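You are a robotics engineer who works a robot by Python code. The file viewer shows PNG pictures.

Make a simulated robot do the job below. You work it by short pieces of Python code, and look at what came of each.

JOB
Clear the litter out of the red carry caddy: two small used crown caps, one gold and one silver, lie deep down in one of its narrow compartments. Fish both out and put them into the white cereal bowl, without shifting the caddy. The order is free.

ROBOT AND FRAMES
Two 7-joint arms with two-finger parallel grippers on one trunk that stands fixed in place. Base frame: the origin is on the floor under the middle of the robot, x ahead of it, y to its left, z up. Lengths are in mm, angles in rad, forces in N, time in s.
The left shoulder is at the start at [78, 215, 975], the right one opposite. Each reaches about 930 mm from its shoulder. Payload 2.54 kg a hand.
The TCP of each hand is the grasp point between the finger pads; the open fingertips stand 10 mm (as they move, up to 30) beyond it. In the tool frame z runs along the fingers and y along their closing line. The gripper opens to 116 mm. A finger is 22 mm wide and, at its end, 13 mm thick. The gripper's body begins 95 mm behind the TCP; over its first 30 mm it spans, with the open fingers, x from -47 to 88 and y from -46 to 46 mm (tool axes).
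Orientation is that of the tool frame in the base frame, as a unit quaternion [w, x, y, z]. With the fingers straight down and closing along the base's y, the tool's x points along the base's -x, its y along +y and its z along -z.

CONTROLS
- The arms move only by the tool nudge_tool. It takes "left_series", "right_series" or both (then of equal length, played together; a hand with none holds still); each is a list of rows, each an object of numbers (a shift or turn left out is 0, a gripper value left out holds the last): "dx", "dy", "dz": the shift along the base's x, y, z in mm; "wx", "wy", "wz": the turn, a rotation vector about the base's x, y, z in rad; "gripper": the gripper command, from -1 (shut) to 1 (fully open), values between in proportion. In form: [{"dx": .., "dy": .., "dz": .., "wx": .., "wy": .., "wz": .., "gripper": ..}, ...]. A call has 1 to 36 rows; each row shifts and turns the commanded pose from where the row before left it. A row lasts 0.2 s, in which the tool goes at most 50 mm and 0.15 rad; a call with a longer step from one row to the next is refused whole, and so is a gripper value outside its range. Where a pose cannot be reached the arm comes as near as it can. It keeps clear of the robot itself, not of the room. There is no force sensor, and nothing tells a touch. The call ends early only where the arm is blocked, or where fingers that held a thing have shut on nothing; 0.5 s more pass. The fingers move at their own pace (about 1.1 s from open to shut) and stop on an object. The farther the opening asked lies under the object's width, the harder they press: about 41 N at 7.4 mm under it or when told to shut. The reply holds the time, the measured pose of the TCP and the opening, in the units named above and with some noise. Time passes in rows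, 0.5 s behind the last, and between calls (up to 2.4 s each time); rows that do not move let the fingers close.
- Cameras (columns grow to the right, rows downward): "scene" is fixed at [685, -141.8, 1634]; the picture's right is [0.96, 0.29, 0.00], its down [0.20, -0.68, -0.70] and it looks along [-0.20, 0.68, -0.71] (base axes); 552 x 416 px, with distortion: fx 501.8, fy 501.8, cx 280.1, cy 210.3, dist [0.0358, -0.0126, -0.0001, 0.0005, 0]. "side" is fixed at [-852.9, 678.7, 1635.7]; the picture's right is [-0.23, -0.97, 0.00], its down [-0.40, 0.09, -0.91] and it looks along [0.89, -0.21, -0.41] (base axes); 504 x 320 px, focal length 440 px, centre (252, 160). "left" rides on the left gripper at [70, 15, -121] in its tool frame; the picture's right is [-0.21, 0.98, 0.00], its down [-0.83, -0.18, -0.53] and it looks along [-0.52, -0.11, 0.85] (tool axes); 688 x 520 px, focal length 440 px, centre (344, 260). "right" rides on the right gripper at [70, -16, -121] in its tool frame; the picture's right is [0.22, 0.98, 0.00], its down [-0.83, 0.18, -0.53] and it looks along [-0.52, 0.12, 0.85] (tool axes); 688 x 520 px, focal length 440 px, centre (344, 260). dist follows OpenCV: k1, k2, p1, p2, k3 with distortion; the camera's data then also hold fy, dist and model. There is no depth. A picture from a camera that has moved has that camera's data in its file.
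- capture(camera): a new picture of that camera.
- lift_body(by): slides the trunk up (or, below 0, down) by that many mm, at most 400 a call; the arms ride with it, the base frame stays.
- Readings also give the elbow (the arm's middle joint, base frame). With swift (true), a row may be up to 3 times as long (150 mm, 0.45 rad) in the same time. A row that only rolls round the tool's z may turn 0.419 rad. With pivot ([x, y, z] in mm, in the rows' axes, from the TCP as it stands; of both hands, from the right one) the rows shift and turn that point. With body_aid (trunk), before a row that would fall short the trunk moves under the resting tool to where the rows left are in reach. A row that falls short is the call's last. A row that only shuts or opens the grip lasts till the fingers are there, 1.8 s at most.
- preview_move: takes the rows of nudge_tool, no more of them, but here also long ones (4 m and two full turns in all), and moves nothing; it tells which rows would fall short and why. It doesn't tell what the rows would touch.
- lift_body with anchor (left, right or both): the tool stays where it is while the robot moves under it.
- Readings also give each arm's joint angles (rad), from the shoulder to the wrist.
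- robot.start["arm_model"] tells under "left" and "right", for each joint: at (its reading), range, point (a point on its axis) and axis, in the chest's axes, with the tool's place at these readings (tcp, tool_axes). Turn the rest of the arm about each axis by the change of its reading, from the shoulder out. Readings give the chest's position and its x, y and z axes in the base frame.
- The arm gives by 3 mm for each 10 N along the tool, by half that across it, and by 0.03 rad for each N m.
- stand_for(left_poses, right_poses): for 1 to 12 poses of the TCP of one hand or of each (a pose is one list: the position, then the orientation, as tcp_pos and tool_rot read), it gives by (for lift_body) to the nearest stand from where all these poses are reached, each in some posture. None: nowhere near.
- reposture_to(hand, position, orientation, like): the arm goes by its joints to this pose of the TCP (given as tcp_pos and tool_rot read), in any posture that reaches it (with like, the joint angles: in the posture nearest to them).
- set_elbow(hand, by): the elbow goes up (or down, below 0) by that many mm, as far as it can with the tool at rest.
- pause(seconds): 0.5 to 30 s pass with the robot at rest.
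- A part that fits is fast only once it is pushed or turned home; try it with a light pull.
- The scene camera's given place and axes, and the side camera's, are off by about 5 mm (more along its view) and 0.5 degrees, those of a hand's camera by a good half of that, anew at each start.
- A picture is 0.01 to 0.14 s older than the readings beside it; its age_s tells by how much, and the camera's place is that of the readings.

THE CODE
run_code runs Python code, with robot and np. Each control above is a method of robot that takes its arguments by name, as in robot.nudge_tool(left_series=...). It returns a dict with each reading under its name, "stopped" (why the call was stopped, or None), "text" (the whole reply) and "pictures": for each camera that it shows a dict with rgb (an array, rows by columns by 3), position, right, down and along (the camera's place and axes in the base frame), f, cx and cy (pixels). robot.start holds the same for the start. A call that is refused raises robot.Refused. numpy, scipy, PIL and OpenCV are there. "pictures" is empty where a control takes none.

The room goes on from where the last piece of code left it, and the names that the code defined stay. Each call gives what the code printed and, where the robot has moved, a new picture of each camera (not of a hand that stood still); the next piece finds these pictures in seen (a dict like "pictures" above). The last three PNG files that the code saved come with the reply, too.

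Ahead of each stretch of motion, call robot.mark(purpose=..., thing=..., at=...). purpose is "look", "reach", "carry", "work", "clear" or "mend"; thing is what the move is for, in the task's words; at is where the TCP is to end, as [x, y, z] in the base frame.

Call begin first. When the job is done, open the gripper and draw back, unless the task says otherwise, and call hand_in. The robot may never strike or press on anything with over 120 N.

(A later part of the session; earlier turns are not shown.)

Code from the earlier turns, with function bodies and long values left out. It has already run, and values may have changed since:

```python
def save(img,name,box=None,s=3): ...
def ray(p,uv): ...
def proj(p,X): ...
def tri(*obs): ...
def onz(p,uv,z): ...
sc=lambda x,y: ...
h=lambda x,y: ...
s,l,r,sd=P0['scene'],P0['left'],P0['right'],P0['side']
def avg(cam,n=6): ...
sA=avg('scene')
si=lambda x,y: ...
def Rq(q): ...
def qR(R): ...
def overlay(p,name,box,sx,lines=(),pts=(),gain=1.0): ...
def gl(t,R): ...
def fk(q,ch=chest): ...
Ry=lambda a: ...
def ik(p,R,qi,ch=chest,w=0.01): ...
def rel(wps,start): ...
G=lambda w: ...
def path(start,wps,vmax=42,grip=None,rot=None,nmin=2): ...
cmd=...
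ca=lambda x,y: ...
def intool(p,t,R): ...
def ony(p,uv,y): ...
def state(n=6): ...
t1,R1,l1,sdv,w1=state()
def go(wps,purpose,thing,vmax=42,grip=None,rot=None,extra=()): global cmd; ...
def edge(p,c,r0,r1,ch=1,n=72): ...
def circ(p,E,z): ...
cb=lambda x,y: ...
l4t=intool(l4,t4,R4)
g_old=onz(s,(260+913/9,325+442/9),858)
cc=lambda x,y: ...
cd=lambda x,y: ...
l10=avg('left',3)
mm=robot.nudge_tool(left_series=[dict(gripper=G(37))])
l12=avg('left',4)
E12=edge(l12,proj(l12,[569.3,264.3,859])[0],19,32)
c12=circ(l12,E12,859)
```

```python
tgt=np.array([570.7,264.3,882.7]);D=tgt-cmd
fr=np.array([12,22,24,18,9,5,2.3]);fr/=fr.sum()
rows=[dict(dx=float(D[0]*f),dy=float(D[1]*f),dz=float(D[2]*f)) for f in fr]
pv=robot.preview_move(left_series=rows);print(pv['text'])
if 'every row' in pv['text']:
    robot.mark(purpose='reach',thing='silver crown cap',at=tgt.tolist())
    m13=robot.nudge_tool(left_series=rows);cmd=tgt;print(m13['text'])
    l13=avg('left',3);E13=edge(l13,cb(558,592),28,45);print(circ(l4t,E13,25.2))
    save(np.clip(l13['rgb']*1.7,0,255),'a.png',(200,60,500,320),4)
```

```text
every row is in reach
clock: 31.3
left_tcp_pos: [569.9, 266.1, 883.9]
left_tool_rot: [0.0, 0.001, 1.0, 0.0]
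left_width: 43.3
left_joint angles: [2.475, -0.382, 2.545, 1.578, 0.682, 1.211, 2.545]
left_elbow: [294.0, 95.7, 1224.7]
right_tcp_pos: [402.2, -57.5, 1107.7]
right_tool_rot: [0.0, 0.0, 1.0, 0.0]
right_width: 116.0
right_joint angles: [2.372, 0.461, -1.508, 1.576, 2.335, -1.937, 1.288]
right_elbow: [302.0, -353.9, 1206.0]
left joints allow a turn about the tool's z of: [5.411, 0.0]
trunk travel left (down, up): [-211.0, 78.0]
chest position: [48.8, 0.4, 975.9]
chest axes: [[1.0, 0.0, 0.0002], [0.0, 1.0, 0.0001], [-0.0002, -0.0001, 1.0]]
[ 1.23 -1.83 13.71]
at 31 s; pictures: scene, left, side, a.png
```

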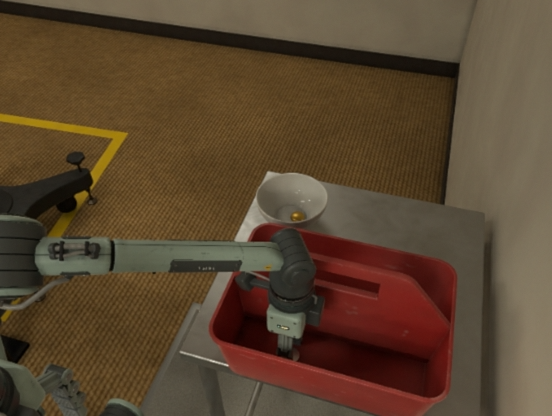

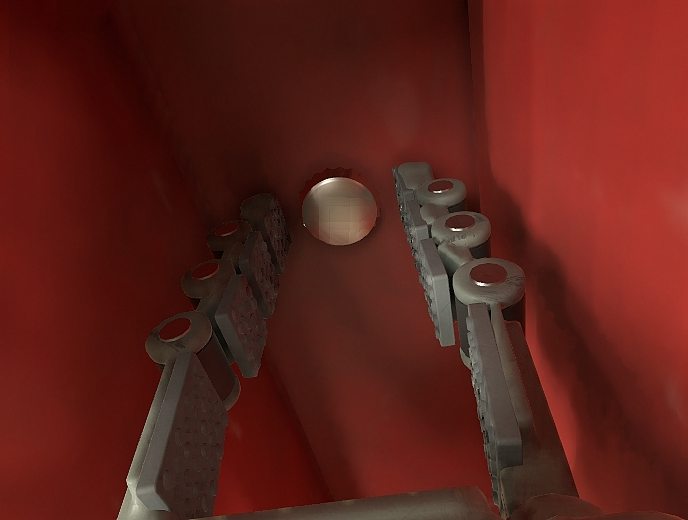

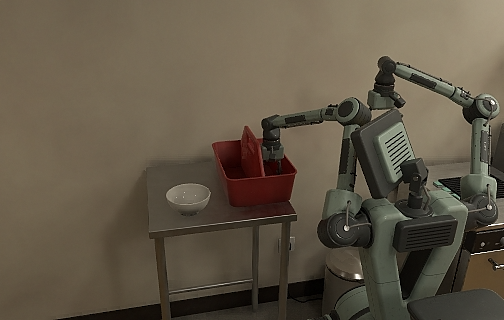

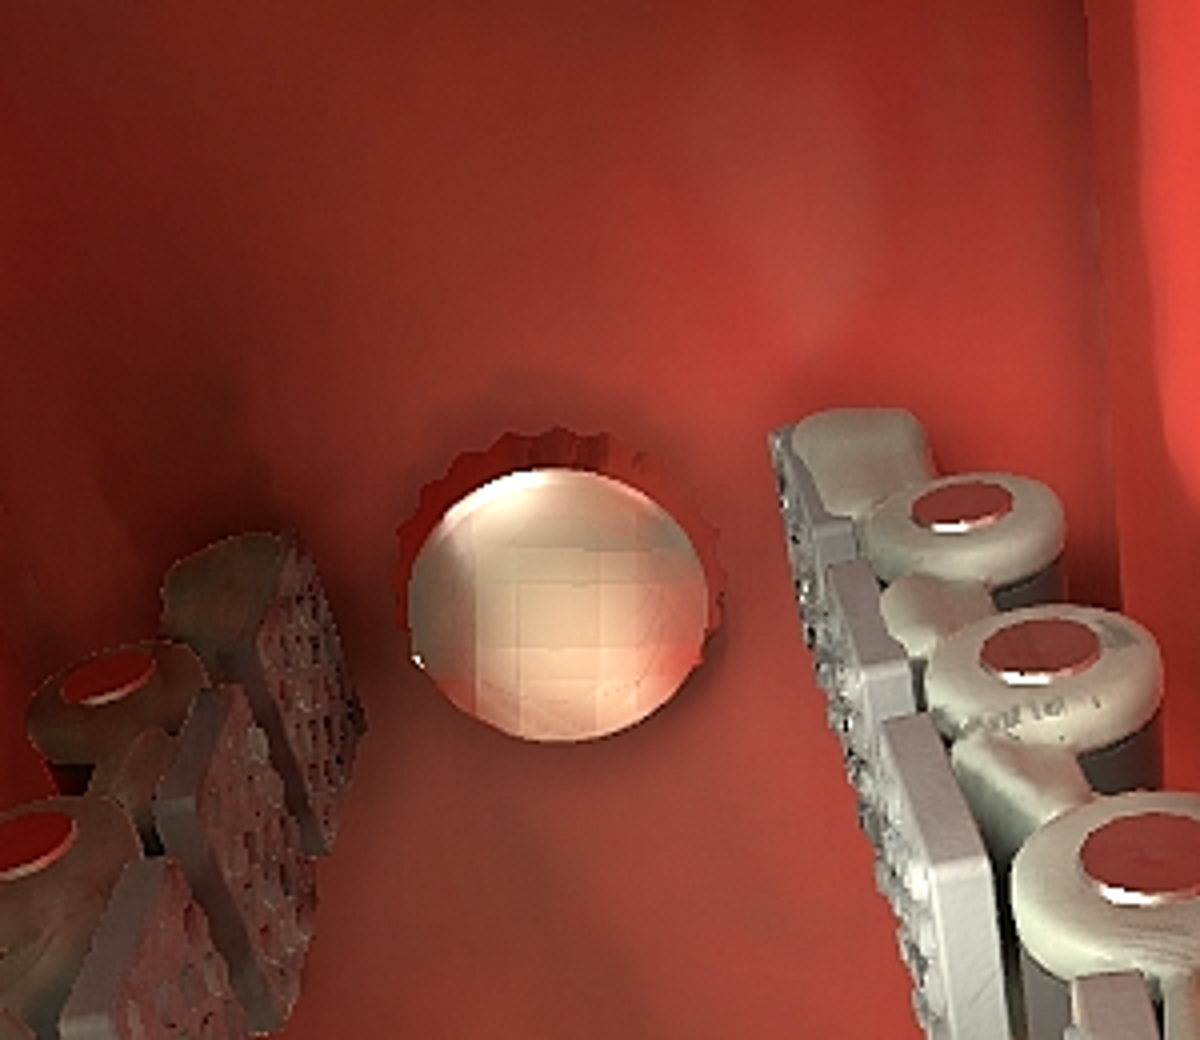

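```python
m14=robot.nudge_tool(left_series=[dict(gripper=G(28.5))]);print(m14['left_width'],m14['left_tcp_pos'])
l14=avg('left',3)
if 29.0<m14['left_width']<31.5:
    m15=go([(572,264,930),(573,264,1010),(574,267,1088)],'carry','silver crown cap',vmax=30)
    l15=avg('left',3)
    A=np.hstack([l14['rgb'][150:260,270:410]*1.8,l15['rgb'][150:260,270:410]*1.5]);save(np.clip(A,0,255),'b.png',None,6)
```

```text
29.8 [569.6, 266.1, 884.3]
9 rows None cmd [ 574.  267. 1088.] {'left_tcp_pos': [572.5, 269.7, 1090.1], 'left_tool_rot': [0.0, 0.001, 1.0, 0.002], 'left_width': 29.8, 'left_joint angles': [2.571, -0.304, 2.374, 1.107, 0.599, 1.738, 2.656], 'chest position': [49.0, 0.4, 975.4]}
at 35 s; pictures: scene, left, side, b.png
```

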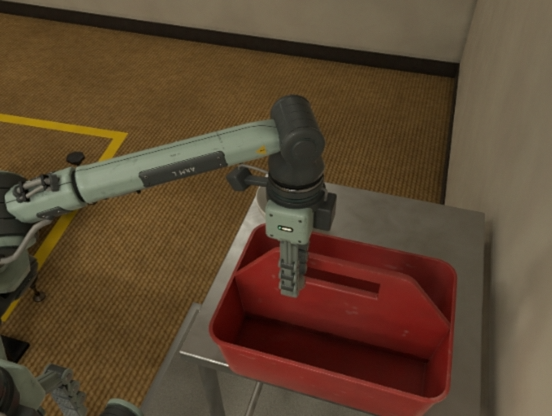

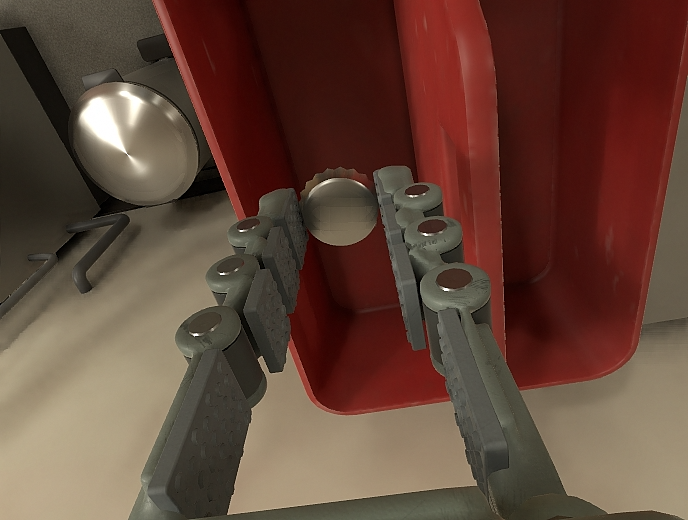

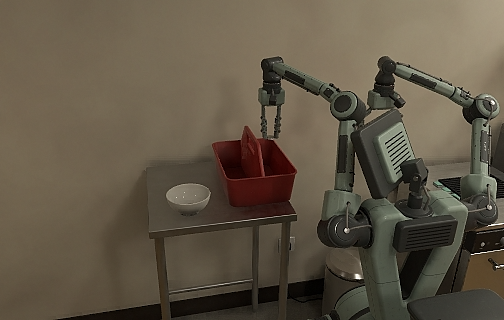

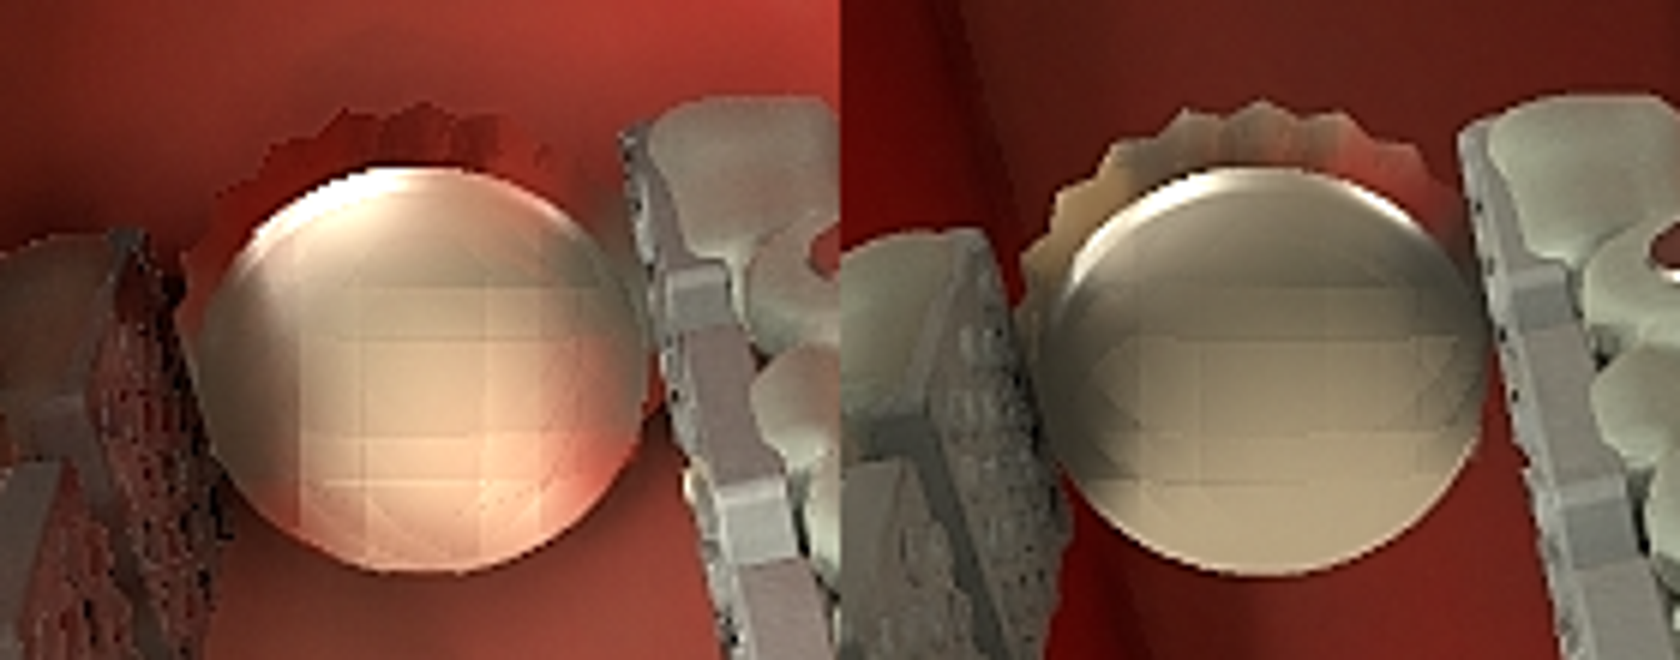

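```python
m16=go([(570,300,1119),(552,368,1115),(480,545,1020),(464,577,945),(463.5,578,901)],'carry','silver crown cap',vmax=32)
```

```text
17 rows None cmd [463.5 578.  901. ] {'left_tcp_pos': [462.4, 578.3, 899.2], 'left_tool_rot': [0.0, 0.001, 1.0, 0.001], 'left_width': 29.8, 'left_joint angles': [2.471, 0.19, 2.18, 1.408, 0.469, 1.218, 2.065], 'chest position': [49.0, 0.5, 975.7]}
at 38 s; pictures: scene, left, side
```

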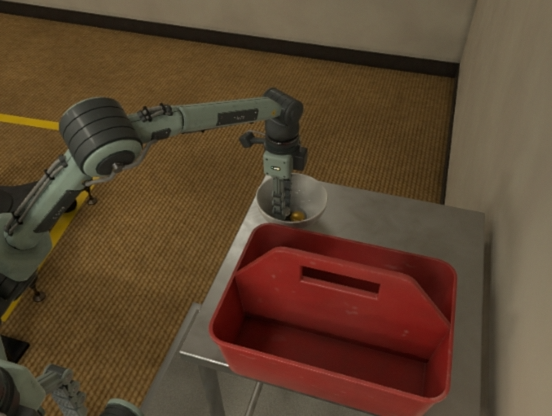

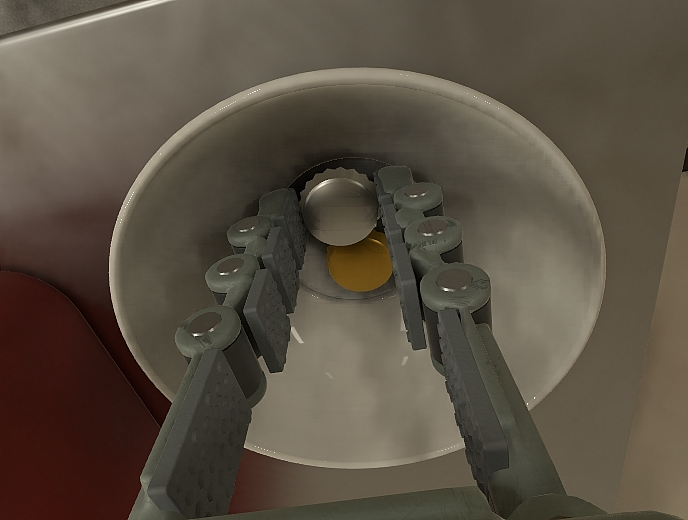

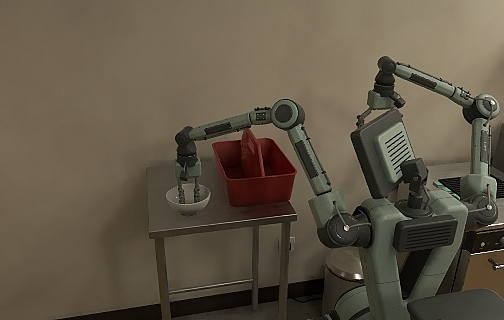

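```python
rows,X=path(cmd,[(462,578,965),(420,572,1085)],42)
for k,rw in enumerate(rows):
    if X[k][2]>935: rw['gripper']=1.0
rows=[dict(gripper=G(37))]+rows
pv=robot.preview_move(left_series=rows);print(pv['text'])
if 'every row' in pv['text']:
    robot.mark(purpose='clear',thing='silver crown cap',at=X[-1].tolist())
    m17=robot.nudge_tool(left_series=rows);cmd=X[-1];print(m17['text'])
sF=avg('scene',4)
A=np.hstack([sA['rgb'][160:416,190:480],sF['rgb'][160:416,190:480],np.abs(sA['rgb']-sF['rgb'])[160:416,190:480]*3]);save(np.clip(A*1.3,0,255),'a.png',None,2)
```

```text
every row is in reach
clock: 40.9
left_tcp_pos: [417.4, 573.2, 1086.4]
left_tool_rot: [0.0, 0.001, 1.0, 0.002]
left_width: 116.1
left_joint angles: [2.663, 0.141, 2.03, 1.143, 0.365, 1.646, 2.087]
left_elbow: [243.7, 283.9, 1277.8]
right_tcp_pos: [402.4, -57.5, 1107.5]
right_tool_rot: [0.0, 0.0, 1.0, 0.0]
right_width: 116.0
right_joint angles: [2.374, 0.461, -1.508, 1.574, 2.335, -1.939, 1.288]
right_elbow: [302.0, -350.9, 1207.3]
left joints allow a turn about the tool's z of: [5.411, -1.222]
trunk travel left (down, up): [-211.0, 78.0]
chest position: [49.0, 0.4, 975.2]
chest axes: [[1.0, 0.0, 0.0], [0.0, 1.0, 0.0001], [0.0, -0.0001, 1.0]]
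at 41 s; pictures: scene, left, side, a.png
```

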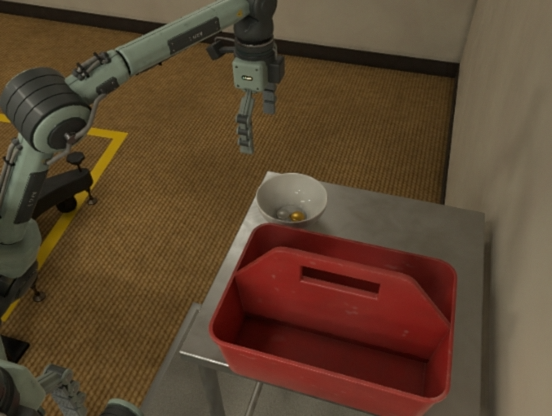

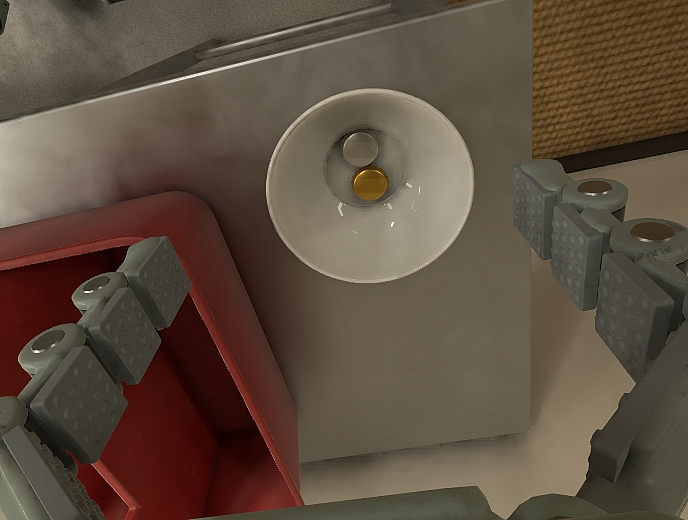

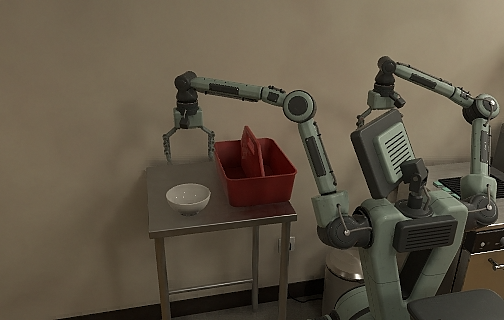

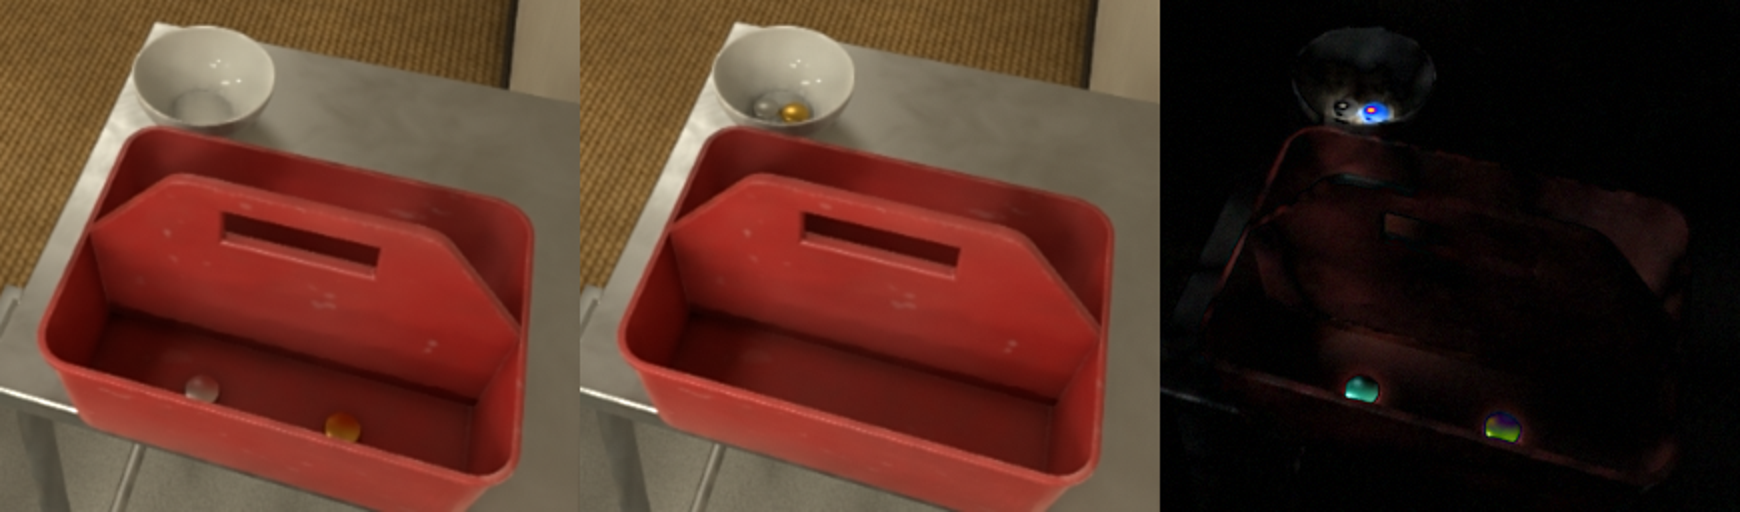

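Request:
hand_in()

```text
Handed in.
```

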